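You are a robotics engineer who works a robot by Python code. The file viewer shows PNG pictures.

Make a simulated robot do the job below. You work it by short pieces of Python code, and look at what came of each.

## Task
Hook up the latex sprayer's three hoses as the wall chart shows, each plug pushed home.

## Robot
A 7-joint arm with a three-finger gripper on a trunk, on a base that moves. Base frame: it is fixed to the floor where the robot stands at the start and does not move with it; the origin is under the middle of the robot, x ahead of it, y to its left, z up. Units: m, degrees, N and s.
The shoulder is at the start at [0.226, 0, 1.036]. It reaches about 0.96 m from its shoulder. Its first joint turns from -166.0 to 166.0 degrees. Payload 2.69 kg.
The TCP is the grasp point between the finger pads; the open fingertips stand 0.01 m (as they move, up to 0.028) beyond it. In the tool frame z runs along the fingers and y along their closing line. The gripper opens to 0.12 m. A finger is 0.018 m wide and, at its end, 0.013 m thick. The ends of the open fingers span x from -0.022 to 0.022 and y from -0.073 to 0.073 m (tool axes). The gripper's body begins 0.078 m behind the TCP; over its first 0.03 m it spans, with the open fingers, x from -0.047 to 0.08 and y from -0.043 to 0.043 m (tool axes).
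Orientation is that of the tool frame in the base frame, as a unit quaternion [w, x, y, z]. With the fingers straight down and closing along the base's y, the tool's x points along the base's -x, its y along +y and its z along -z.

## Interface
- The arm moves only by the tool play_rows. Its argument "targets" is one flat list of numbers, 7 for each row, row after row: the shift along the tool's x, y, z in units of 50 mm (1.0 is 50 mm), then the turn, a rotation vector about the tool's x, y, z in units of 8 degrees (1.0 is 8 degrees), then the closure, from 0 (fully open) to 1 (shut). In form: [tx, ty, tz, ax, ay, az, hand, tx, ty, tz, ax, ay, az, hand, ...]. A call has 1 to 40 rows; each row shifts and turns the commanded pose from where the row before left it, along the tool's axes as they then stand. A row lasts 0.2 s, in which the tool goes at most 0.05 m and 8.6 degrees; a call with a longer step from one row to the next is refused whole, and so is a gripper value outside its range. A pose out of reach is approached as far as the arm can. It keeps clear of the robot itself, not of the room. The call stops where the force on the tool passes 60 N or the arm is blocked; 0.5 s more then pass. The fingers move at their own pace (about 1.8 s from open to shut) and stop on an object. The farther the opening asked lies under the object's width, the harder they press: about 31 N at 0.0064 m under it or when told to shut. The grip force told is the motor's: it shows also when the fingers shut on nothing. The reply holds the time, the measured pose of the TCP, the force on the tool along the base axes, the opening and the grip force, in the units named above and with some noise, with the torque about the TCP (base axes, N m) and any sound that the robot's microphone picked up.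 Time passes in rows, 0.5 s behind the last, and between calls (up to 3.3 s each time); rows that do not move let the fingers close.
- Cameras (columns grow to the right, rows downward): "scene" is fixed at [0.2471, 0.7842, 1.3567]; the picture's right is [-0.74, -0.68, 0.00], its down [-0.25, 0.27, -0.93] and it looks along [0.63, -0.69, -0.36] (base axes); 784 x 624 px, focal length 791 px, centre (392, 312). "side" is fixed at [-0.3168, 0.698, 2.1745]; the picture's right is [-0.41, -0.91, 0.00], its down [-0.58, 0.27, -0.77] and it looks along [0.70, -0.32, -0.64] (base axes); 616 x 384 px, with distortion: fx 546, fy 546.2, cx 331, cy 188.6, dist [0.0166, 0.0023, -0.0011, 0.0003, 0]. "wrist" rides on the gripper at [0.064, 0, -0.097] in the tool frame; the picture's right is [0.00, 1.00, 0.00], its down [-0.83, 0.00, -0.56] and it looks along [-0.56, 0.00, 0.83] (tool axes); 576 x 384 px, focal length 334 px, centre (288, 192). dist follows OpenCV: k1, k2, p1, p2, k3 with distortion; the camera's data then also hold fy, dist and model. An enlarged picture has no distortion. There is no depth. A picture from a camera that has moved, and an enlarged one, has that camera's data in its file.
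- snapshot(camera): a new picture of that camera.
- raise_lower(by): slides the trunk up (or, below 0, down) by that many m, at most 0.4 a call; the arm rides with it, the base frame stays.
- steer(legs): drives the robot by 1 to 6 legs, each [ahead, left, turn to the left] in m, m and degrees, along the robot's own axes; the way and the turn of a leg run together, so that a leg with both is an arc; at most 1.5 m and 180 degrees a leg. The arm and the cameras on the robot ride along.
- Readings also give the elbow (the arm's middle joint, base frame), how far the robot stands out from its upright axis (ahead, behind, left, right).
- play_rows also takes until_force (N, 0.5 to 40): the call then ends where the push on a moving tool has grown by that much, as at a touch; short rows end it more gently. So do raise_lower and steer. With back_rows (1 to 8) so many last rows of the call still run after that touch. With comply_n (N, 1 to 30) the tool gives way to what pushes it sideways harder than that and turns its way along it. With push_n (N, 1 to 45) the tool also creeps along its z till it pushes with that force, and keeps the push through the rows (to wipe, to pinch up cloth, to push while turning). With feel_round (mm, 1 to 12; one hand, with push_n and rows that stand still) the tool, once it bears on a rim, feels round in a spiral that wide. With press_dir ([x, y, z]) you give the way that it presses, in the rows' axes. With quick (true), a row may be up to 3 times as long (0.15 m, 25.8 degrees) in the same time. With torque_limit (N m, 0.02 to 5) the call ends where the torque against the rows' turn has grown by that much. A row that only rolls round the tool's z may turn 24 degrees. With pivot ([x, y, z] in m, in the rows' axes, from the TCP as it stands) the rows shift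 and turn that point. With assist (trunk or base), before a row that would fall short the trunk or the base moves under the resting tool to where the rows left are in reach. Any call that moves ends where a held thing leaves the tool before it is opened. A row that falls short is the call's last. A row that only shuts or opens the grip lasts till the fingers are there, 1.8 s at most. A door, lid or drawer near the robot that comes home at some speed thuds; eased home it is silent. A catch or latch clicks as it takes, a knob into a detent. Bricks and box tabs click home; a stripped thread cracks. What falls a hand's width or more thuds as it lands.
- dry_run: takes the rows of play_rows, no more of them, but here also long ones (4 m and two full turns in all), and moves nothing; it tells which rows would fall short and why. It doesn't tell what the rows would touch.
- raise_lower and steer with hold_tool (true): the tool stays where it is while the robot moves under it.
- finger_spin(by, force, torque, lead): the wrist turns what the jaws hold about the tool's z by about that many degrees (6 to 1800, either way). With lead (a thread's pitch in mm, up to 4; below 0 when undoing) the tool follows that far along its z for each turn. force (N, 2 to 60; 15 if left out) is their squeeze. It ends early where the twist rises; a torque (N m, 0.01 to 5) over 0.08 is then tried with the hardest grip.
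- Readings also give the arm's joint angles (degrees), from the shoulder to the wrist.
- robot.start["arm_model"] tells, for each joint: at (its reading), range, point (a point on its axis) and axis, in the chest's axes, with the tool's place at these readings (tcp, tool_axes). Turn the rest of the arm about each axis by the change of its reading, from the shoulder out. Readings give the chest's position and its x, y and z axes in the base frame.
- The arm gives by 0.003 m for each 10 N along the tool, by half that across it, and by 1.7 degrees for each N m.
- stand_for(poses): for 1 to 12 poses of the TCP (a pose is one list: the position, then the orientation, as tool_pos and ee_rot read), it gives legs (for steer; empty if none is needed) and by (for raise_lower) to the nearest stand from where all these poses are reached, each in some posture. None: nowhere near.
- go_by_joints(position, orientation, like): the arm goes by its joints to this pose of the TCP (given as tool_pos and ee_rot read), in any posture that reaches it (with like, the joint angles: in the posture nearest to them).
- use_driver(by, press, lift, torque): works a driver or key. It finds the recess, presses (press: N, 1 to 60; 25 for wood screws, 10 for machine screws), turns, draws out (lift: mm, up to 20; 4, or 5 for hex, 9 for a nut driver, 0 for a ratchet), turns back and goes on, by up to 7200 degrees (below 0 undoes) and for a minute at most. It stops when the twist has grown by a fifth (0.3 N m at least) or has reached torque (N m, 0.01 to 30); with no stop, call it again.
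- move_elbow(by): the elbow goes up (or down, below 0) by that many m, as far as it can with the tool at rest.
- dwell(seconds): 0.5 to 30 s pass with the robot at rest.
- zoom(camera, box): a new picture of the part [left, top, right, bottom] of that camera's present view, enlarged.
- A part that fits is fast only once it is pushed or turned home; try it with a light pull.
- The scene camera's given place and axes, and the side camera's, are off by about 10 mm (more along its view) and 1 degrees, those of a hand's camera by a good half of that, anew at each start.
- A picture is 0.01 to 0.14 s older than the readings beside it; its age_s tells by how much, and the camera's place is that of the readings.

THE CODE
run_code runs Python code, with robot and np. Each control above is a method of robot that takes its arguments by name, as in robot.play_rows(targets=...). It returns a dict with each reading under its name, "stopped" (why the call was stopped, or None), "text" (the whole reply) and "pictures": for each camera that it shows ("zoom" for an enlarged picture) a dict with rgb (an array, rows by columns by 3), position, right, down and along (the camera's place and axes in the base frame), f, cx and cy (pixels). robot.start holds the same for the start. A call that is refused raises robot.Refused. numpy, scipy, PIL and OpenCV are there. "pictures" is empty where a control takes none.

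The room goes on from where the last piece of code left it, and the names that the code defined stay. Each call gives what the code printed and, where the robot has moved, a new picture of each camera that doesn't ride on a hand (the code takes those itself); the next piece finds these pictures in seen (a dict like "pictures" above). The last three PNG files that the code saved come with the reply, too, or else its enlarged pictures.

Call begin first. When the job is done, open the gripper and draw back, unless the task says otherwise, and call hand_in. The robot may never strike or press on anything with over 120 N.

Request:
begin()

```text
The code runs in /workdir/runs/start0.
clock: 0.0
tool_pos: [0.4636, 0.3594, 1.0004]
ee_rot: [0.0, 0.0, 1.0, 0.0]
force: [-0.6, -0.3, 0.8]
torque: [-0.03, 0.01, 0.0]
gripper_width: 0.1199
grasp_force: 0.0
joint angles: [-3.1, 95.5, -63.3, 109.2, 105.0, -113.0, 116.7]
elbow: [0.5817, 0.0496, 1.0863]
trunk travel left (down, up): [-0.613, 0.0]
robot x, y, heading: [-0.0001, 0.0001, -0.2]
stands out: [0.645, 0.306, 0.441, 0.306]
chest position: [0.1265, -0.0004, 1.0361]
chest axes: [[1.0, 0.0, 0.0], [0.0, 1.0, 0.0], [0.0, 0.0, 1.0]]
at 0 s; pictures: scene, side
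```

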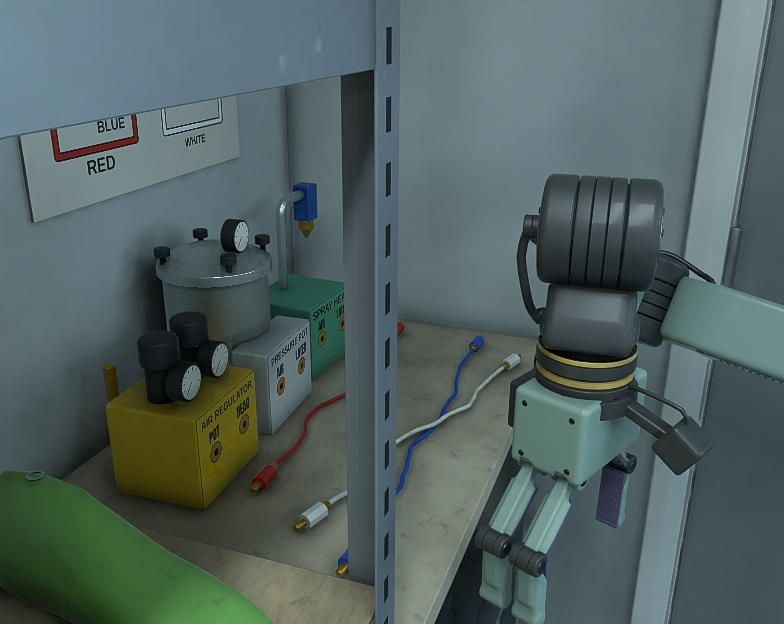

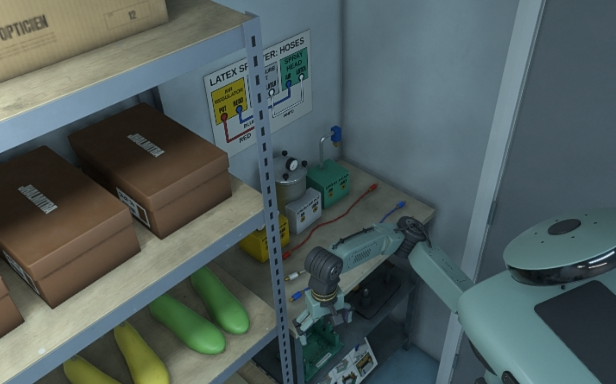

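```python
from PIL import Image
import json
print(robot.start.keys())
print(robot.start['arm_model'])
def save(p,name):
    Image.fromarray(np.asarray(p['rgb']).astype('uint8')).save(name)
r=robot.zoom(camera='side',box=[190,20,330,170]); save(r['pictures']['zoom'],'a.png')
print({k:v for k,v in r['pictures']['zoom'].items() if k!='rgb'})
r=robot.zoom(camera='side',box=[220,110,450,320]); save(r['pictures']['zoom'],'b.png')
r=robot.snapshot(camera='wrist'); save(r['pictures']['wrist'],'c.png')
print({k:v for k,v in r['pictures']['wrist'].items() if k!='rgb'})
print(r['text'])
```

```text
dict_keys(['stopped', 'text', 'clock', 'tool_pos', 'ee_rot', 'force', 'torque', 'gripper_width', 'grasp_force', 'joint angles', 'elbow', 'trunk travel left (down, up)', 'robot x, y, heading', 'stands out', 'chest position', 'chest axes', 'pictures', 'arm_model'])
{'at': [-3.09, 95.5, -63.34, 109.23, 104.96, -112.96, 116.7], 'range': [[-164.0, 164.0], [-66.0, 124.0], [-147.0, 147.0], [2.0, 147.0], [-164.0, 164.0], [-115.0, 115.0], [-172.0, 172.0]], 'point': [[0.1, 0.0, 0.1], [0.1, 0.0, 0.0], [0.2073, 0.0058, 0.0103], [0.4546, 0.0507, 0.0502], [0.4391, 0.1576, 0.1036], [0.3379, 0.359, 0.1991], [0.3379, 0.359, 0.1291]], 'axis': [[0.0, 0.0, -1.0], [0.0539, -0.9985, 0.0], [0.994, 0.0536, 0.0958], [-0.0613, -0.4527, 0.8896], [-0.4133, 0.8227, 0.3902], [0.8936, 0.4489, -0.0001], [-0.0001, 0.0, -1.0]], 'slides': [False, False, False, False, False, False, False], 'tcp': [0.3379, 0.359, -0.0363], 'tool_axes': [[-1.0, 0.0005, 0.0001], [0.0005, 1.0, 0.0], [-0.0001, 0.0, -1.0]]}
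{'position': array([-0.3168,  0.698 ,  2.1745]), 'right': array([-0.4147, -0.91  ,  0.    ]), 'down': array([-0.5823,  0.2654, -0.7684]), 'along': array([ 0.6992, -0.3186, -0.6399]), 'f': 1405.3, 'cx': 490.5, 'cy': 432.5, 'age_s': 0.037}
{'position': array([0.4009, 0.3593, 1.0968]), 'right': array([-4.5e-03,  1.0e+00,  7.0e-04]), 'down': array([0.8314, 0.0034, 0.5556]), 'along': array([ 0.5556,  0.0031, -0.8314]), 'f': 333.8, 'cx': 288.0, 'cy': 192.0, 'age_s': 0.039}
taken
at 0 s; pictures: a.png, b.png, c.png
```

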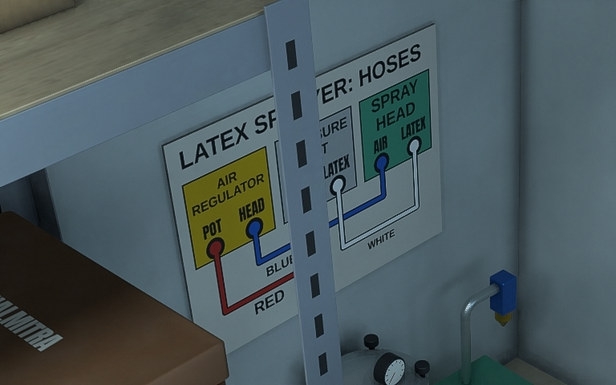

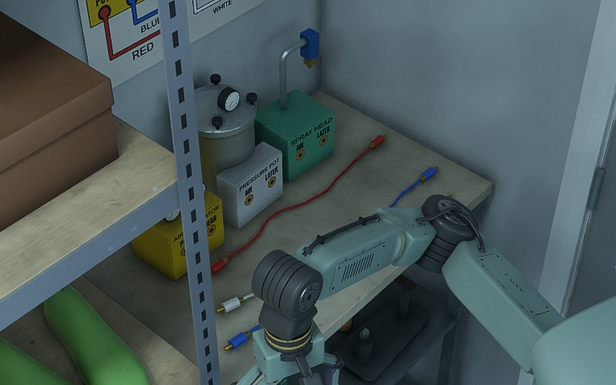

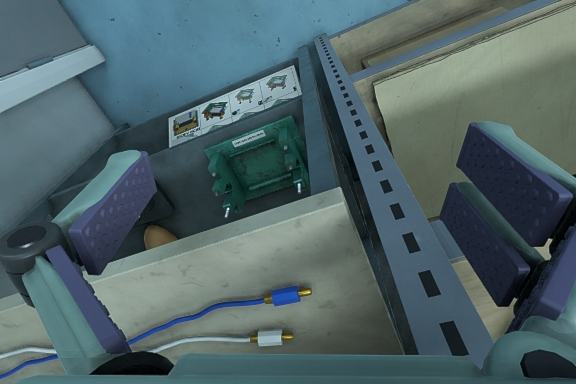

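```python
import cv2
from scipy.spatial.transform import Rotation as Rot
np.set_printoptions(precision=4,suppress=True,linewidth=150)
def ray(p,u,v):
    d=np.array(p['along'])+np.array(p['right'])*(u-p['cx'])/p['f']+np.array(p['down'])*(v-p['cy'])/p.get('fy',p['f'])
    return np.array(p['position'],float),d/np.linalg.norm(d)
def proj(p,X):
    d=np.asarray(X,float)-np.array(p['position'])
    z=d@np.array(p['along'])
    return np.array([p['cx']+p['f']*(d@np.array(p['right']))/z,p['cy']+p.get('fy',p['f'])*(d@np.array(p['down']))/z]).T
def tri(obs):
    A=np.zeros((3,3));b=np.zeros(3);rs=[]
    for p,u,v in obs:
        o,d=ray(p,u,v);M=np.eye(3)-np.outer(d,d);A+=M;b+=M@o;rs.append((o,d))
    X=np.linalg.solve(A,b)
    return X,[round(float(np.linalg.norm(np.cross(X-o,d))),4) for o,d in rs]
def onz(p,u,v,z):
    o,d=ray(p,u,v);return o+d*(z-o[2])/d[2]
S0=robot.start['pictures']['scene']; D0=robot.start['pictures']['side']; W0=r['pictures']['wrist']
print({k:v for k,v in D0.items() if k!='rgb'})
print('white tip',tri([(S0,297,528),(W0,293,337)]))
print('blue tip',tri([(S0,339,574),(W0,311,292)]))
r=robot.zoom(camera='scene',box=[90,270,390,540]); save(r['pictures']['zoom'],'a.png'); Z1=r['pictures']['zoom']
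r=robot.zoom(camera='scene',box=[0,70,300,250]); save(r['pictures']['zoom'],'b.png')
r=robot.zoom(camera='scene',box=[330,270,560,450]); save(r['pictures']['zoom'],'c.png'); Z2=r['pictures']['zoom']
```

```text
{'position': array([-0.3168,  0.698 ,  2.1745]), 'right': array([-0.4147, -0.91  ,  0.    ]), 'down': array([-0.5823,  0.2654, -0.7684]), 'along': array([ 0.6992, -0.3186, -0.6399]), 'f': 546.0, 'cx': 331.0, 'cy': 188.6, 'fy': 546.2, 'dist': array([ 0.0166,  0.0023, -0.0011,  0.0003,  0.    ]), 'model': 'radial', 'age_s': 0.037}
white tip (array([0.7597, 0.3664, 0.8681]), [0.0019, 0.0019])
blue tip (array([0.6805, 0.3843, 0.8675]), [0.0015, 0.0015])
at 0 s; pictures: a.png, b.png, c.png
```

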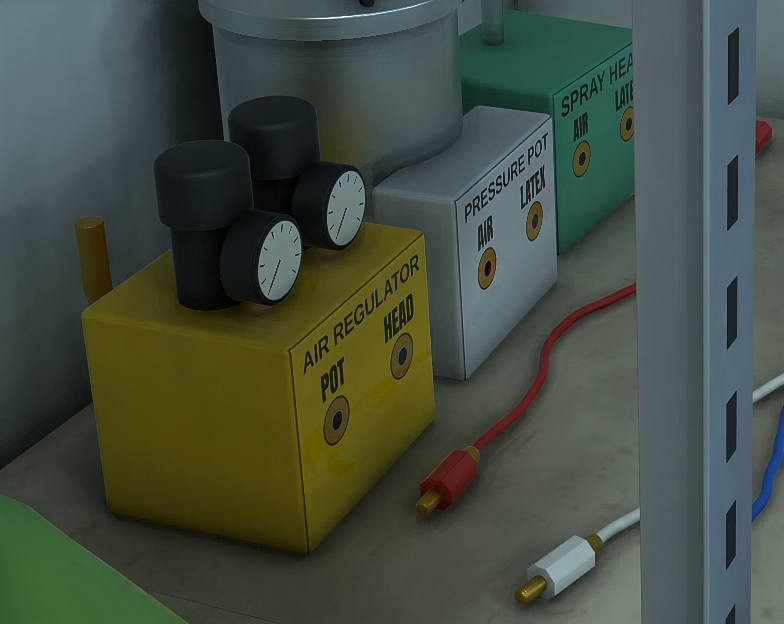

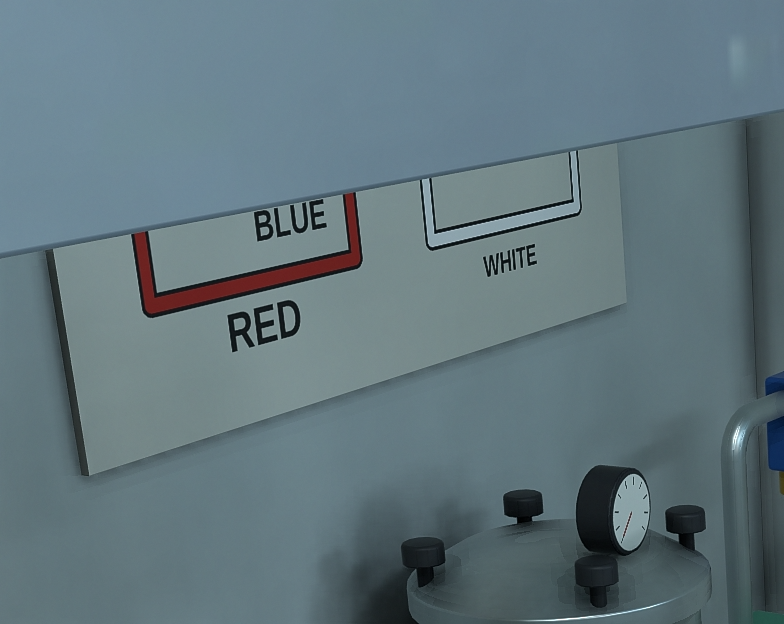

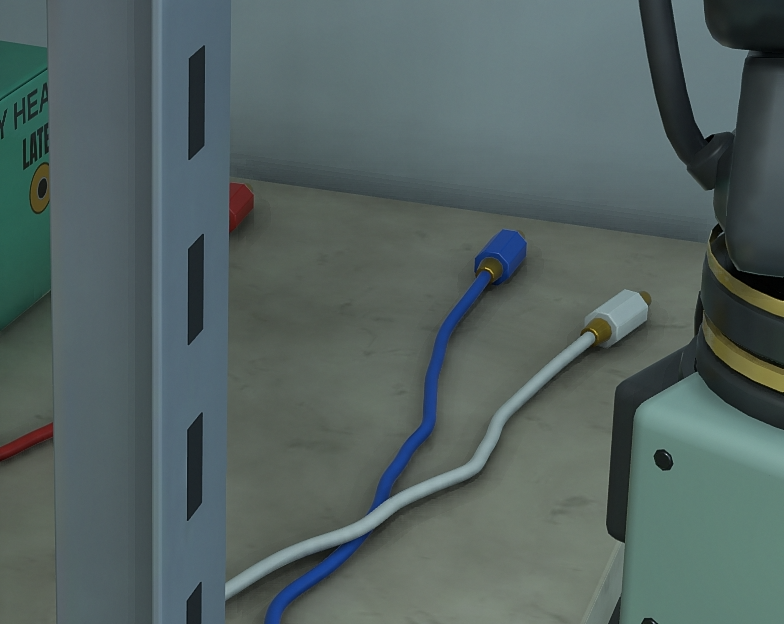

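```python
zt=0.858
for n,(u,v) in dict(yfl=(308,553),yfr=(435,422),ybl=(106,513),gfl=(464,378),gfr=(557,285),sfl=(560,250)).items(): print(n,onz(Z1,u,v,zt))
for n,(u,v) in dict(red_tip=(423,507),red_back=(475,452),white_tip=(522,596),wback=(598,540)).items(): print(n,onz(Z1,u,v,zt+0.01))
for n,(u,v) in dict(blue2=(502,255),white2=(617,318),red2=(240,205)).items(): print(n,onz(Z2,u,v,zt+0.01))
for n,(u,v) in dict(e1=(510,436),e2=(425,620),wall1=(402,322),wall2=(535,340),back=(60,475),back2=(105,440)).items(): print(n,onz(S0,u,v,zt))
for n,(u,v) in dict(corner=(341,187),e=(0,300),side=(402,350)).items(): print(n,onz(W0,u,v,zt))
print('post', tri([(S0,388,547),(W0,428,283)]),tri([(S0,388,547),(W0,453,338)]),tri([(S0,388,600),(W0,428,283)]))
for n,(u,v) in dict(c=(438,211),b=(344,157),redA=(285,257),redB=(376,187)).items(): print(n,onz(D0,u,v,zt))
```

```text
yfl [0.87   0.4015 0.858 ]
yfr [0.9171 0.2908 0.858 ]
ybl [0.9672 0.4477 0.858 ]
gfl [0.941  0.2521 0.858 ]
gfr [0.9856 0.145  0.858 ]
sfl [1.0194 0.1121 0.858 ]
red_tip [0.8483 0.3517 0.868 ]
red_back [0.8671 0.3049 0.868 ]
white_tip [0.7632 0.3647 0.868 ]
wback [0.769  0.3143 0.868 ]
blue2 [ 0.9079 -0.1284  0.868 ]
white2 [ 0.8308 -0.1075  0.868 ]
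red2 [ 1.0347 -0.0919  0.868 ]
e1 [0.7189 0.0558 0.858 ]
e2 [0.5931 0.3659 0.858 ]
wall1 [ 1.0683 -0.1331  0.858 ]
wall2 [ 0.8617 -0.2196  0.858 ]
back [1.0448 0.4737 0.858 ]
back2 [1.0787 0.4    0.858 ]
corner [0.5552 0.4053 0.858 ]
e [0.7042 0.045  0.858 ]
side [0.7992 0.5048 0.858 ]
post (array([0.5605, 0.4387, 0.977 ]), [0.0146, 0.0146]) (array([0.5616, 0.4459, 0.9955]), [0.0015, 0.0015]) (array([0.5617, 0.4477, 0.954 ]), [0.0021, 0.0021])
c [ 0.848 -0.255  0.858]
b [ 1.2818 -0.0883  0.858 ]
redA [0.8657 0.3248 0.858 ]
redB [ 1.0597 -0.1162  0.858 ]
at 0 s; pictures: none, as the robot has not moved
```

```python
AM=robot.start['arm_model']
def q2R(q): return Rot.from_quat([q[1],q[2],q[3],q[0]]).as_matrix()
def R2q(R):
    q=Rot.from_matrix(R).as_quat(); return [float(q[3]),float(q[0]),float(q[1]),float(q[2])]
ST=dict(robot.start); GRIP=0.0
def upd(r):
    global ST
    if 'tool_pos' in r: ST=r
    return r
def pose(): return np.array(ST['tool_pos'],float),q2R(ST['ee_rot'])
def Rdown(yaw,tilt=0,roll=0):
    # fingers down; tool -x points along heading yaw; tilt>0 leans fingers forward
    return (Rot.from_euler('z',yaw,degrees=True)*Rot.from_euler('x',roll,degrees=True)*Rot.from_euler('y',-tilt,degrees=True)).as_matrix()@np.diag([-1.,1,-1])
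def rows_to(p0,R0,p1,R1,g,step=0.03,astep=6):
    p1=np.asarray(p1,float); rv=Rot.from_matrix(R0.T@R1).as_rotvec()
    n=int(max(1,np.ceil(np.linalg.norm(p1-p0)/step-1e-9),np.ceil(np.degrees(np.linalg.norm(rv))/astep-1e-9)))
    rows=[];R=R0.copy();dR=Rot.from_rotvec(rv/n).as_matrix()
    for i in range(n):
        rows.append(list(R.T@(p1-p0)/n/0.05)+list(np.degrees(rv/n)/8)+[g]); R=R@dR
    return rows
def flat(rows): return [float(x) for r in rows for x in r]
def brief(r):
    print('  pos',np.array(r['tool_pos']),'F',r['force'],'T',r['torque'],'w',r['gripper_width'],'gf',r['grasp_force'],'stop',r['stopped'],'\n  q',r['joint angles'],'elbow',r['elbow'])
def FK(q,st=None):
    st=st or ST
    T=np.eye(4);pts=[]
    for i in range(7):
        a=np.array(AM['axis'][i]);a=a/np.linalg.norm(a);p=np.array(AM['point'][i])
        pts.append((T@np.r_[p,1])[:3])
        R=Rot.from_rotvec(a*np.radians(q[i]-AM['at'][i])).as_matrix()
        M=np.eye(4);M[:3,:3]=R;M[:3,3]=p-R@p;T=T@M
    tcp=(T@np.r_[AM['tcp'],1])[:3];Rt=T[:3,:3]@np.array(AM['tool_axes']).T
    C=np.array(st['chest axes']).T;c=np.array(st['chest position'])
    return C@tcp+c,C@Rt,np.array([C@p+c for p in pts])
print(FK(ST['joint angles']))
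p0,R0=pose()
rows=rows_to(p0,R0,[0.50,0.15,1.02],Rdown(0,15),0)
print(robot.dry_run(targets=flat(rows))['text'])
rows=rows_to(p0,R0,[0.58,0.0,1.05],Rdown(0,25),0)
print(robot.dry_run(targets=flat(rows))['text'])
```

```text
(array([0.4644, 0.3585, 1.0001]), array([[-1.    ,  0.0005, -0.0006],
       [ 0.0005,  1.    , -0.0002],
       [ 0.0006, -0.0002, -1.    ]]), array([[ 0.2265, -0.0004,  1.1361],
       [ 0.2265, -0.0004,  1.0361],
       [ 0.3338,  0.0054,  1.0464],
       [ 0.5811,  0.0504,  1.0863],
       [ 0.5656,  0.1572,  1.1398],
       [ 0.4645,  0.3586,  1.2355],
       [ 0.4645,  0.3586,  1.1655]]))
every row is in reach
every row is in reach
at 0 s; pictures: scene, side
```

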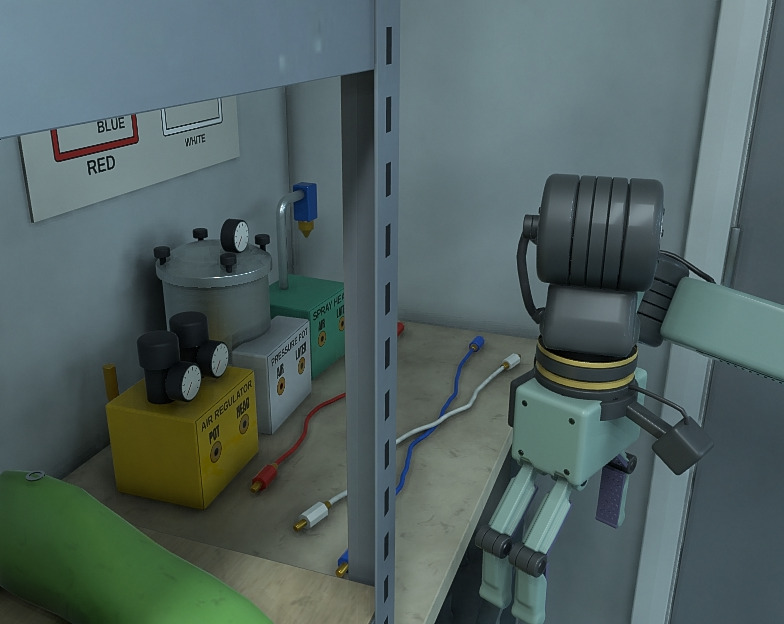

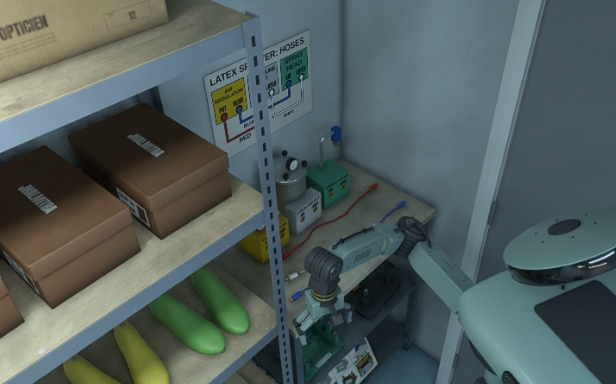

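```python
def move(p1,R1=None,g=None,step=0.03,astep=6,quiet=False,settle=0,**kw):
    global GRIP
    if g is not None: GRIP=g
    p0,R0=pose()
    if R1 is None: R1=R0
    rows=rows_to(p0,R0,p1,R1,GRIP,step,astep)+[[0]*6+[GRIP]]*settle
    for i in range(0,len(rows),40):
        r=upd(robot.play_rows(targets=flat(rows[i:i+40]),**kw))
        if r['stopped']: break
    if not quiet: brief(r)
    return r
def snap(name=None,cam='wrist'):
    r=robot.snapshot(camera=cam);p=r['pictures'][cam]
    if name: save(p,name)
    return p
def zoom(box,name=None,cam='wrist'):
    r=robot.zoom(camera=cam,box=[int(round(b)) for b in box]);p=r['pictures']['zoom']
    if name: save(p,name)
    return p
r=move([0.50,0.22,1.04],Rdown(5,15))
print(r['text'])
r=move([0.66,0.10,1.10],Rdown(23,40))
W1=snap('a.png')
```

```text
pos [0.5    0.2215 1.0389] F [0.0, -0.6, -0.1] T [-0.05, -0.02, 0.0] w 0.1199 gf 0.1 stop None 
  q [25.7, 108.4, -56.7, 127.8, 110.4, -106.3, 103.0] elbow [0.5423, -0.121, 1.1685]
clock: 1.5
tool_pos: [0.5, 0.2215, 1.0389]
ee_rot: [0.132, -0.042, 0.99, 0.008]
force: [0.0, -0.6, -0.1]
torque: [-0.05, -0.02, 0.0]
gripper_width: 0.1199
grasp_force: 0.1
joint angles: [25.7, 108.4, -56.7, 127.8, 110.4, -106.3, 103.0]
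elbow: [0.5423, -0.121, 1.1685]
joints allow a turn about the tool's z of: [70.0, -270.0]
trunk travel left (down, up): [-0.613, 0.0]
robot x, y, heading: [-0.0001, 0.0001, -0.2]
stands out: [0.617, 0.306, 0.306, 0.306]
chest position: [0.1266, -0.0002, 1.0362]
chest axes: [[1.0, 0.0001, -0.0002], [-0.0001, 1.0, -0.0003], [0.0002, 0.0003, 1.0]]
  pos [0.6538 0.1033 1.0992] F [0.5, 0.0, 0.1] T [-0.01, 0.0, 0.01] w 0.1199 gf 0.0 stop stopped in row 7: the arm was blocked; the commanded pose is now the measured one 
  q [52.0, 97.4, -48.6, 126.3, 89.8, -95.6, 52.9] elbow [0.4633, -0.261, 1.1039]
at 4 s; pictures: scene, side, a.png
```

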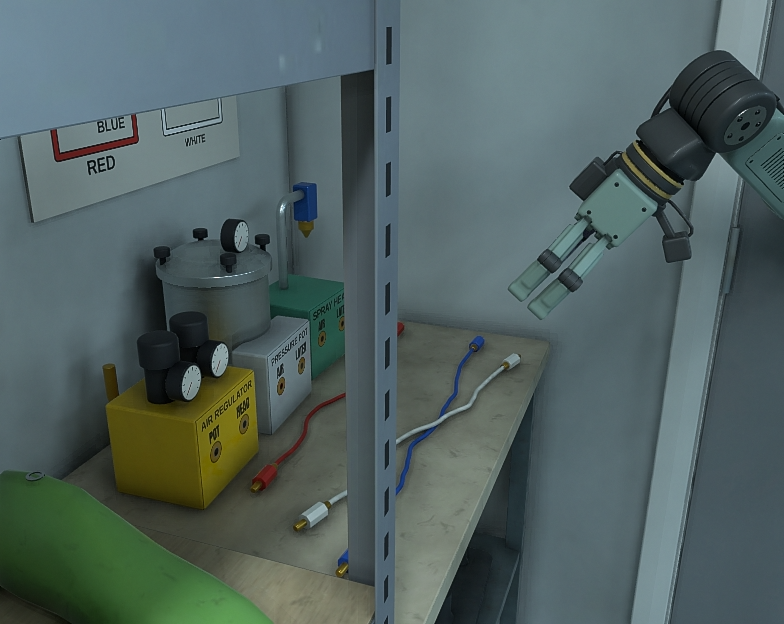

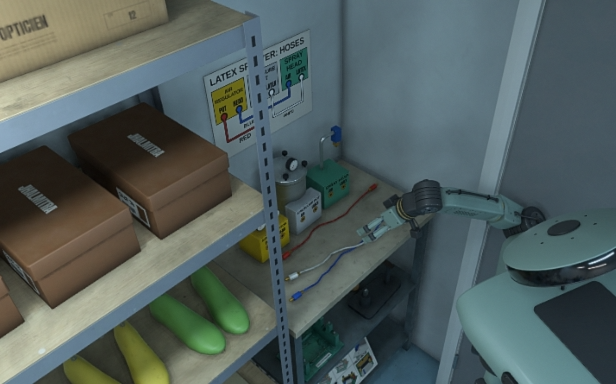

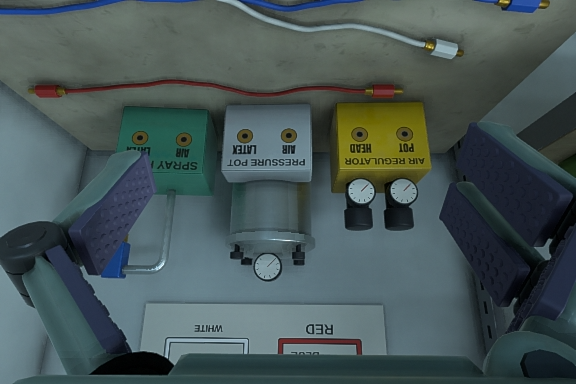

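```python
print(r['text'])
zoom([430,130,616,300],'a.png','side')
zoom([560,0,784,330],'b.png','scene')
TH=np.radians(23);U=np.array([np.cos(TH),np.sin(TH),0]);V=np.array([-np.sin(TH),np.cos(TH),0]);Zv=np.array([0,0,1.])
def uvz(X): return np.array([X@U,X@V,X[2]])
def xyz(u,v,z): return u*U+v*V+z*Zv
print([uvz(p) for p in FK(ST['joint angles'])[2]])
print(proj(D0,ST['elbow']))
```

```text
clock: 3.6
tool_pos: [0.6538, 0.1033, 1.0992]
ee_rot: [0.323, -0.185, 0.926, 0.064]
force: [0.5, 0.0, 0.1]
torque: [-0.01, 0.0, 0.01]
gripper_width: 0.1199
grasp_force: 0.0
joint angles: [52.0, 97.4, -48.6, 126.3, 89.8, -95.6, 52.9]
elbow: [0.4633, -0.261, 1.1039]
joints allow a turn about the tool's z of: [120.0, -220.0]
the forearm leant on something, up to 20 N
trunk travel left (down, up): [-0.611, 0.002]
robot x, y, heading: [-0.0001, 0.0001, -0.2]
stands out: [0.695, 0.306, 0.306, 0.335]
chest position: [0.1259, 0.0006, 1.0349]
chest axes: [[1.0, 0.0, 0.0002], [0.0, 1.0, -0.0005], [-0.0002, 0.0005, 1.0]]
stops so far: 1
stopped in row 7: the arm was blocked; the commanded pose is now the measured one
[array([ 0.2082, -0.0877,  1.1349]), array([ 0.2082, -0.0877,  1.0349]), array([ 0.2359, -0.1911,  1.0488]), array([ 0.3253, -0.4228,  1.1045]), array([ 0.395 , -0.3533,  1.174 ]), array([ 0.4964, -0.1598,  1.2847]), array([ 0.54  , -0.16  ,  1.2299])]
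[526.2096 229.0934]
at 4 s; pictures: a.png, b.png
```

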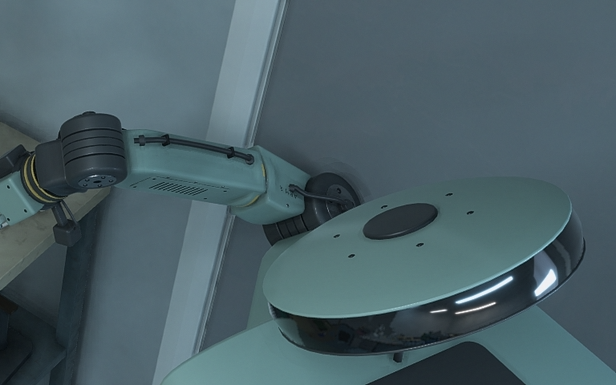

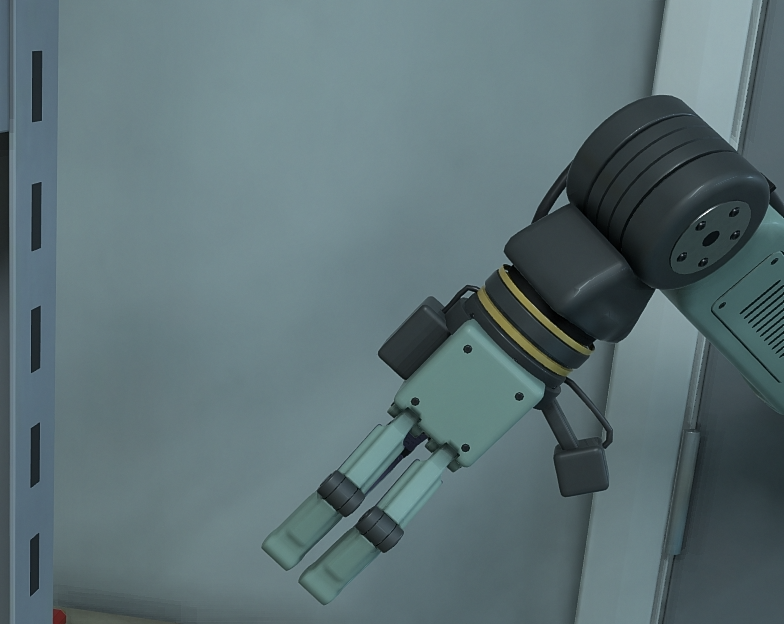

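```python
r=upd(robot.move_elbow(by=0.10)); print(r['text'])
print([uvz(p) for p in FK(ST['joint angles'])[2]])
S1=snap('a.png','scene');D1=snap('b.png','side')
```

```text
clock: 4.4
tool_pos: [0.6539, 0.103, 1.0994]
ee_rot: [0.323, -0.185, 0.926, 0.065]
force: [-0.6, -0.3, -0.4]
torque: [0.03, 0.01, -0.01]
gripper_width: 0.1199
grasp_force: 0.1
joint angles: [52.5, 98.0, -48.9, 126.3, 90.2, -94.8, 52.9]
elbow: [0.4627, -0.2651, 1.1069]
out of reach, approached as far as the arm can: row 1
the forearm leant on something, up to 22 N
trunk travel left (down, up): [-0.611, 0.002]
robot x, y, heading: [-0.0001, 0.0001, -0.2]
stands out: [0.695, 0.306, 0.306, 0.337]
chest position: [0.1259, 0.0003, 1.0352]
chest axes: [[1.0, -0.0001, 0.0003], [0.0001, 1.0, -0.0002], [-0.0003, 0.0002, 1.0]]
stops so far: 2
stopped: the arm was blocked; the commanded pose is now the measured one
[array([ 0.208 , -0.088 ,  1.1352]), array([ 0.2081, -0.088 ,  1.0352]), array([ 0.2348, -0.1915,  1.0502]), array([ 0.3222, -0.4233,  1.1084]), array([ 0.3927, -0.3537,  1.1769]), array([ 0.4962, -0.1601,  1.2852]), array([ 0.5398, -0.1602,  1.2304])]
at 4 s; pictures: scene, side, a.png, b.png
```

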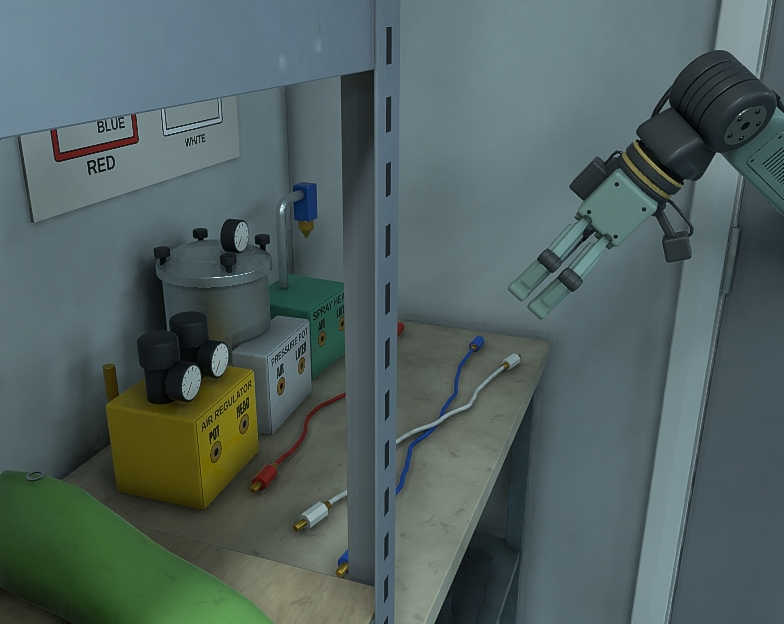

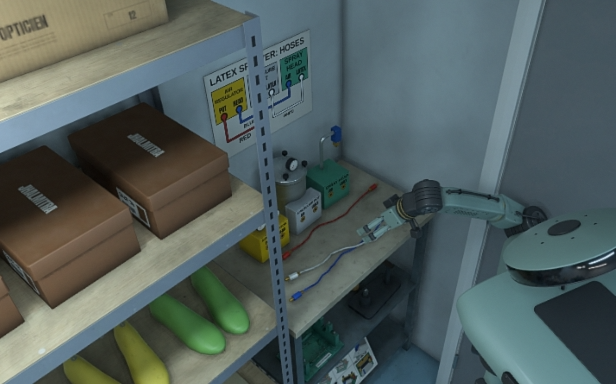

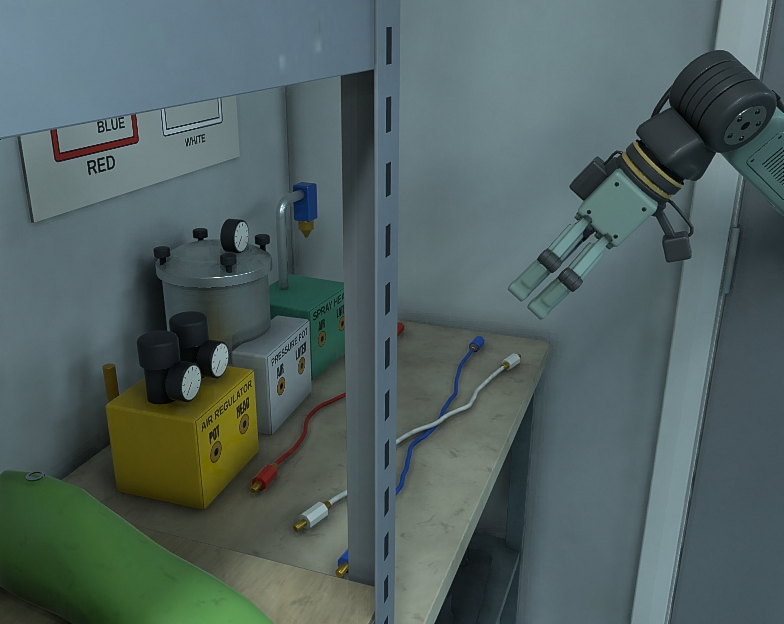

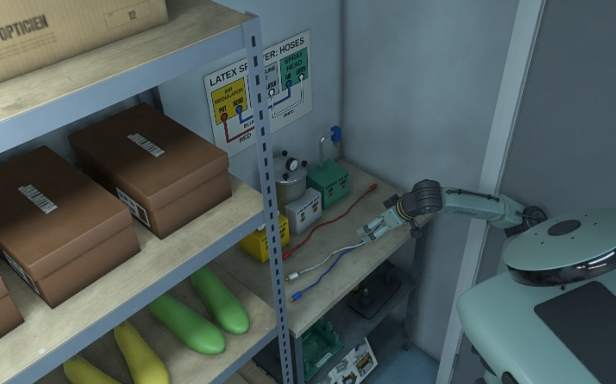

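```python
p0,R0=pose()
r=move(p0+0.08*V+0.04*U,step=0.02); print(r['text'])
print([uvz(p) for p in FK(ST['joint angles'])[2]])
```

```text
pos [0.6595 0.1932 1.0994] F [0.2, -0.6, -0.6] T [-0.02, 0.0, 0.0] w 0.1199 gf 0.0 stop None 
  q [39.5, 104.9, -55.2, 121.5, 86.8, -93.5, 62.4] elbow [0.5087, -0.1974, 1.144]
clock: 5.9
tool_pos: [0.6595, 0.1932, 1.0994]
ee_rot: [0.323, -0.185, 0.926, 0.063]
force: [0.2, -0.6, -0.6]
torque: [-0.02, 0.0, 0.0]
gripper_width: 0.1199
grasp_force: 0.0
joint angles: [39.5, 104.9, -55.2, 121.5, 86.8, -93.5, 62.4]
elbow: [0.5087, -0.1974, 1.144]
joints allow a turn about the tool's z of: [110.0, -230.0]
trunk travel left (down, up): [-0.611, 0.002]
robot x, y, heading: [-0.0001, 0.0001, -0.2]
stands out: [0.7, 0.306, 0.306, 0.306]
chest position: [0.1266, -0.0007, 1.0333]
chest axes: [[1.0, -0.0001, 0.0], [0.0001, 1.0, 0.0001], [0.0, -0.0001, 1.0]]
stops so far: 2
[array([ 0.2083, -0.0892,  1.1333]), array([ 0.2083, -0.0892,  1.0333]), array([ 0.2565, -0.1817,  1.061 ]), array([ 0.3922, -0.3798,  1.1452]), array([ 0.4559, -0.2947,  1.2019]), array([ 0.5367, -0.0788,  1.2842]), array([ 0.5802, -0.079 ,  1.2294])]
at 6 s; pictures: scene, side
```

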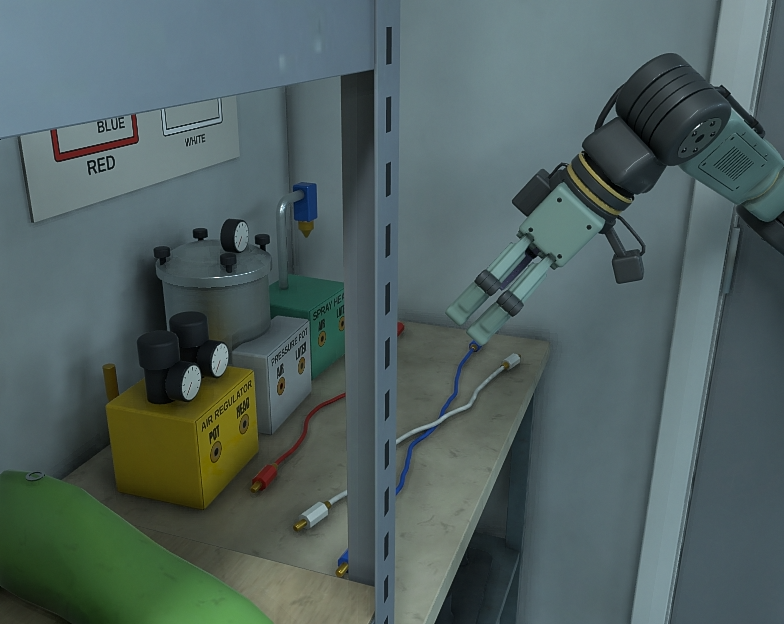

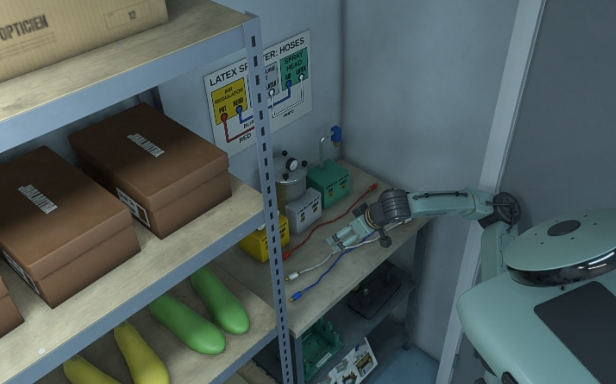

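```python
print('hinge',uvz(tri([(S0,733,260),(D0,495,210)])[0]))
print('bench corner',uvz(tri([(S1,549,343),(D0,438,211)])[0]))
def arm(): 
    P=FK(ST['joint angles'])[2]; print('  shoulder',uvz(P[1]),'elbow',uvz(P[3]),'wrist',uvz(P[5]),'tcp',uvz(pose()[0]))
r=upd(robot.steer(legs=[[0,0,23]],hold_tool=True)); print(r['text']); arm()
```

```text
hinge [ 0.4488 -0.5012  1.0365]
bench corner [ 0.6922 -0.5886  0.8352]
clock: 9.7
tool_pos: [0.6598, 0.1928, 1.0996]
ee_rot: [0.322, -0.187, 0.926, 0.067]
force: [-1.0, 0.2, 0.2]
torque: [-0.02, 0.02, 0.0]
gripper_width: 0.1199
grasp_force: 0.0
joint angles: [70.4, 93.3, -48.3, 123.1, 85.0, -99.4, 50.0]
elbow: [0.4719, -0.1589, 1.0793]
trunk travel left (down, up): [-0.614, -0.001]
robot x, y, heading: [-0.006, -0.0014, 22.9]
stands out: [0.706, 0.306, 0.306, 0.402]
chest position: [0.1164, 0.0488, 1.0369]
chest axes: [[0.9207, 0.3903, 0.0], [-0.3903, 0.9207, 0.0], [0.0, 0.0, 1.0]]
stops so far: 2
  shoulder [ 0.2262 -0.0006  1.0369] elbow [ 0.371  -0.3291  1.081 ] wrist [ 0.5367 -0.0803  1.2845] tcp [ 0.6827 -0.0803  1.0996]
at 10 s; pictures: scene, side
```

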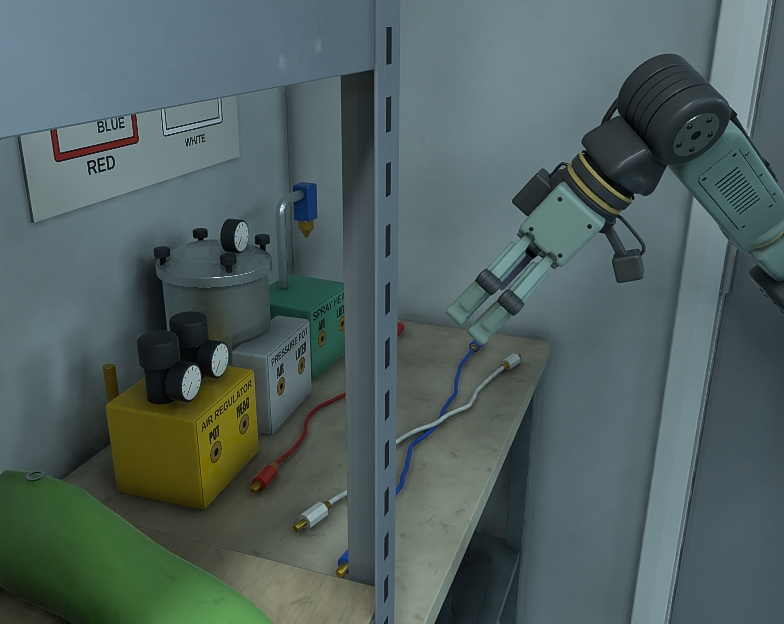

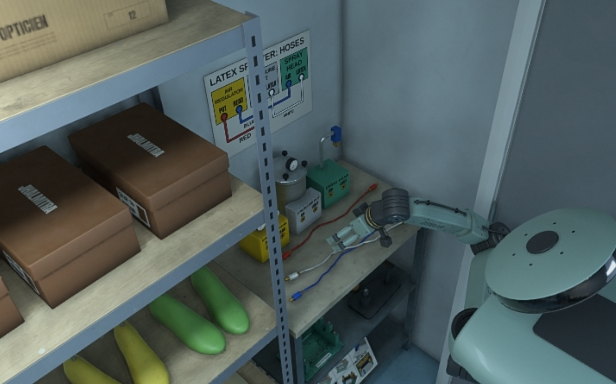

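```python
def rot180(p,name,scale=1):
    im=Image.fromarray(np.asarray(p['rgb']).astype('uint8')).rotate(180)
    if scale!=1: im=im.resize((int(im.width*scale),int(im.height*scale)),Image.LANCZOS)
    im.save(name)
W2=snap('a.png')
p0,R0=pose(); wc=p0-0.235*R0[:,2]
R1=Rdown(15,68)
r=move(wc+0.235*R1[:,2]+0.02*U,R1); arm()
W3=snap(); rot180(W3,'b.png',1.5)
```

```text
pos [0.7539 0.2004 1.1967] F [0.1, -0.2, -0.5] T [0.0, -0.03, 0.02] w 0.1199 gf 0.1 stop None 
  q [68.9, 93.6, -50.1, 120.3, 56.5, -84.1, 52.9] elbow [0.4736, -0.15, 1.0857]
  shoulder [ 0.2251 -0.0011  1.0383] elbow [ 0.379  -0.3253  1.0834] wrist [ 0.5553 -0.0816  1.2844] tcp [ 0.7723 -0.1101  1.1967]
at 12 s; pictures: scene, side, a.png, b.png
```

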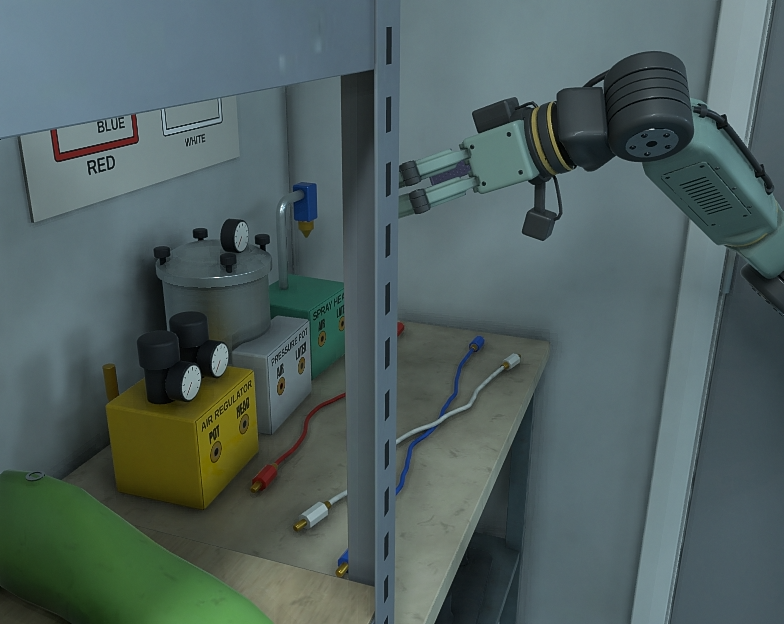

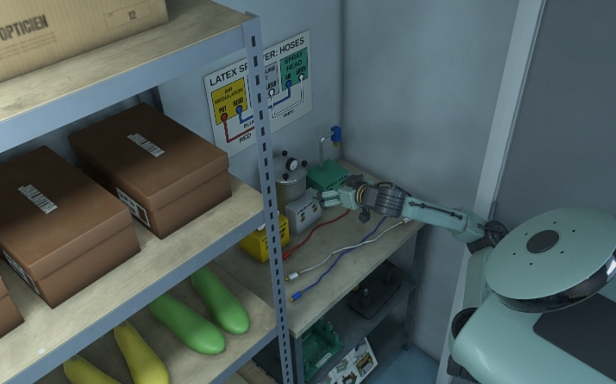

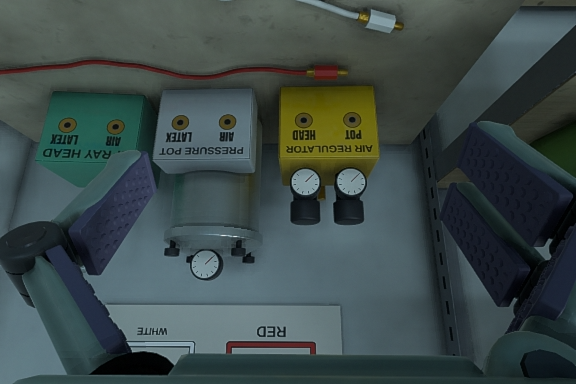

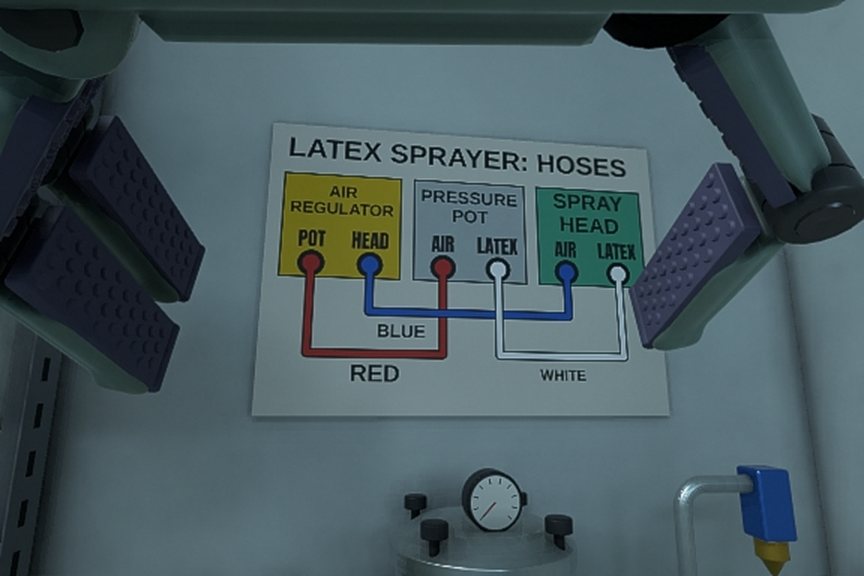

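```python
a=[(404.5,134),(359.5,134.5),(289,135.5),(245,136),(184,139.5),(141,138)]
b=[(352,120),(303.5,120.5),(227.5,122),(180,122.5),(115.5,127.5),(67,125)]
c=[(337,420),(402,356),(487,268),(535,220),(582,159),(628,124)]
names=['POT','HEAD','PAIR','PLAT','SAIR','SLAT']
for n,x,y,z in zip(names,a,b,c):
    X,e=tri([(W1,*x),(W2,*y)]);X2,e2=tri([(W1,*x),(W2,*y),(Z1,*z)]);print(n,uvz(X),e,uvz(X2),e2)
def r3(x,y): return (576-x/1.5,384-y/1.5)
for n,o in dict(g1=[(W1,403,191),(W2,351,182),(Z1,280,258)],g2=[(W1,361,191),(W2,305,182),(Z1,347,208)],gp=[(W1,267,267),(W2,205,265),(S0,241,236)],
   nozzle=[(W3,*r3(775,575)),(S0,306,237)],bluetop=[(W3,*r3(765,468)),(S0,305,185)],ytopL=[(W1,431,172),(W2,379,157),(Z1,291,350)],ytopR=[(W1,337,172),(W2,279,157),(Z1,424,232)],
   ptopL=[(W1,312,171),(W2,255,160),(Z1,457,201)],ptopR=[(W1,221,171),(W2,152,160),(Z1,551,114)],stopL=[(W1,206,173),(Z1,552,95)]).items():
    X,e=tri(o);print(n,uvz(X),e)
r=move(xyz(0.66,-0.08,1.06),Rdown(23,20)); arm()
W4=snap('a.png')
```

```text
POT [0.9713 0.0075 0.9072] [0.0, 0.0] [0.9547 0.0027 0.9153] [0.0016, 0.0017, 0.0019]
HEAD [ 0.9729 -0.0576  0.9071] [0.0002, 0.0002] [ 0.9563 -0.0598  0.9151] [0.0018, 0.0018, 0.0019]
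PAIR [ 0.9772 -0.1606  0.9067] [0.0001, 0.0001] [ 0.9605 -0.159   0.9149] [0.0017, 0.0018, 0.0014]
PLAT [ 0.9793 -0.2257  0.9063] [0.0003, 0.0003] [ 0.962  -0.2215  0.9151] [0.0018, 0.0019, 0.0011]
SAIR [ 0.9937 -0.3207  0.9054] [0.0001, 0.0001] [ 0.9738 -0.3117  0.915 ] [0.0019, 0.0023, 0.0015]
SLAT [ 0.9823 -0.381   0.9082] [0.0003, 0.0003] [ 0.9688 -0.373   0.9148] [0.0015, 0.0015, 0.001]
g1 [0.9777 0.0005 0.9922] [0.0017, 0.0018, 0.001]
g2 [ 0.9787 -0.0581  0.9916] [0.0016, 0.0016, 0.0014]
gp [ 1.0202 -0.1898  1.0928] [0.0019, 0.0021, 0.0005]
nozzle [ 1.0423 -0.4149  1.0325] [0.0036, 0.0036]
bluetop [ 1.0396 -0.415   1.1115] [0.0034, 0.0034]
ytopL [0.9543 0.033  0.9692] [0.0038, 0.0009, 0.0031]
ytopR [ 0.9583 -0.0923  0.9679] [0.0044, 0.0026, 0.0024]
ptopL [ 0.9574 -0.1246  0.9699] [0.0047, 0.0049, 0.0018]
ptopR [ 0.9644 -0.2528  0.9675] [0.0018, 0.002, 0.0008]
stopL [ 0.9748 -0.278   0.9675] [0.0005, 0.0005]
  pos [0.6401 0.1843 1.0581] F [-0.4, 1.1, 0.3] T [0.01, 0.04, -0.01] w 0.1199 gf 0.1 stop None 
  q [73.3, 103.3, -58.2, 117.0, 101.7, -98.0, 48.8] elbow [0.4529, -0.1577, 1.1415]
  shoulder [ 0.2267 -0.0006  1.0371] elbow [ 0.3547 -0.3235  1.1379] wrist [ 0.5803 -0.0793  1.2803] tcp [ 0.6612 -0.0805  1.0581]
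at 14 s; pictures: scene, side, a.png
```

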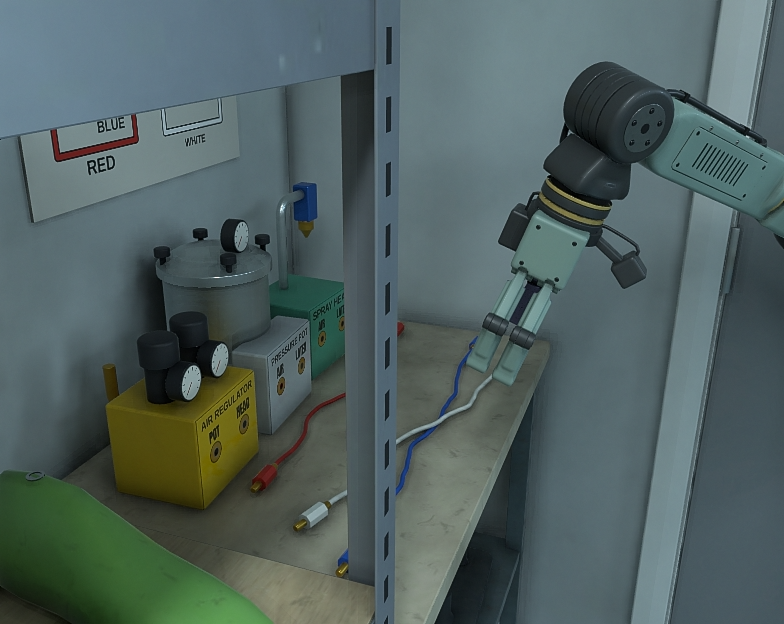

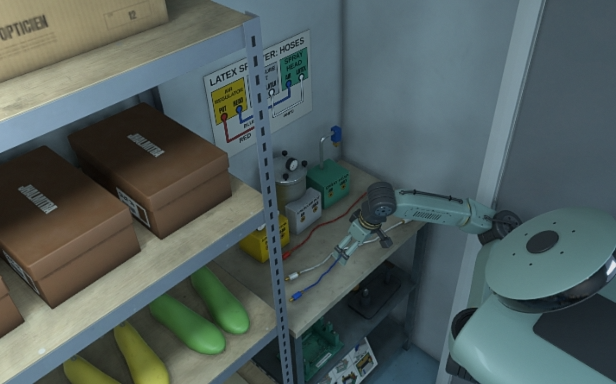

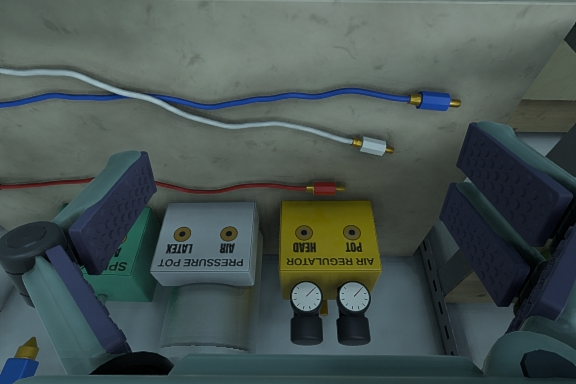

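```python
r=upd(robot.steer(legs=[[0.18,0.025,0]])); print(r['text']); arm()
W5=snap('a.png')
```

```text
clock: 15.6
tool_pos: [0.7966, 0.2793, 1.0589]
ee_rot: [0.172, -0.195, 0.965, 0.033]
force: [0.9, -0.7, 0.9]
torque: [-0.01, 0.01, 0.01]
gripper_width: 0.1199
grasp_force: 0.1
joint angles: [73.3, 103.3, -58.2, 116.9, 101.6, -98.0, 48.7]
elbow: [0.6088, -0.0639, 1.1376]
trunk travel left (down, up): [-0.614, -0.001]
robot x, y, heading: [0.1579, 0.0944, 23.2]
stands out: [0.686, 0.306, 0.306, 0.391]
chest position: [0.2718, 0.1439, 1.0366]
chest axes: [[0.92, 0.3919, -0.0002], [-0.3919, 0.92, 0.0], [0.0002, 0.0001, 1.0]]
stops so far: 2
  shoulder [0.4064 0.0264 1.0366] elbow [ 0.535  -0.2963  1.1374] wrist [ 0.7606 -0.0521  1.28  ] tcp [ 0.8424 -0.0542  1.0589]
at 16 s; pictures: scene, side, a.png
```

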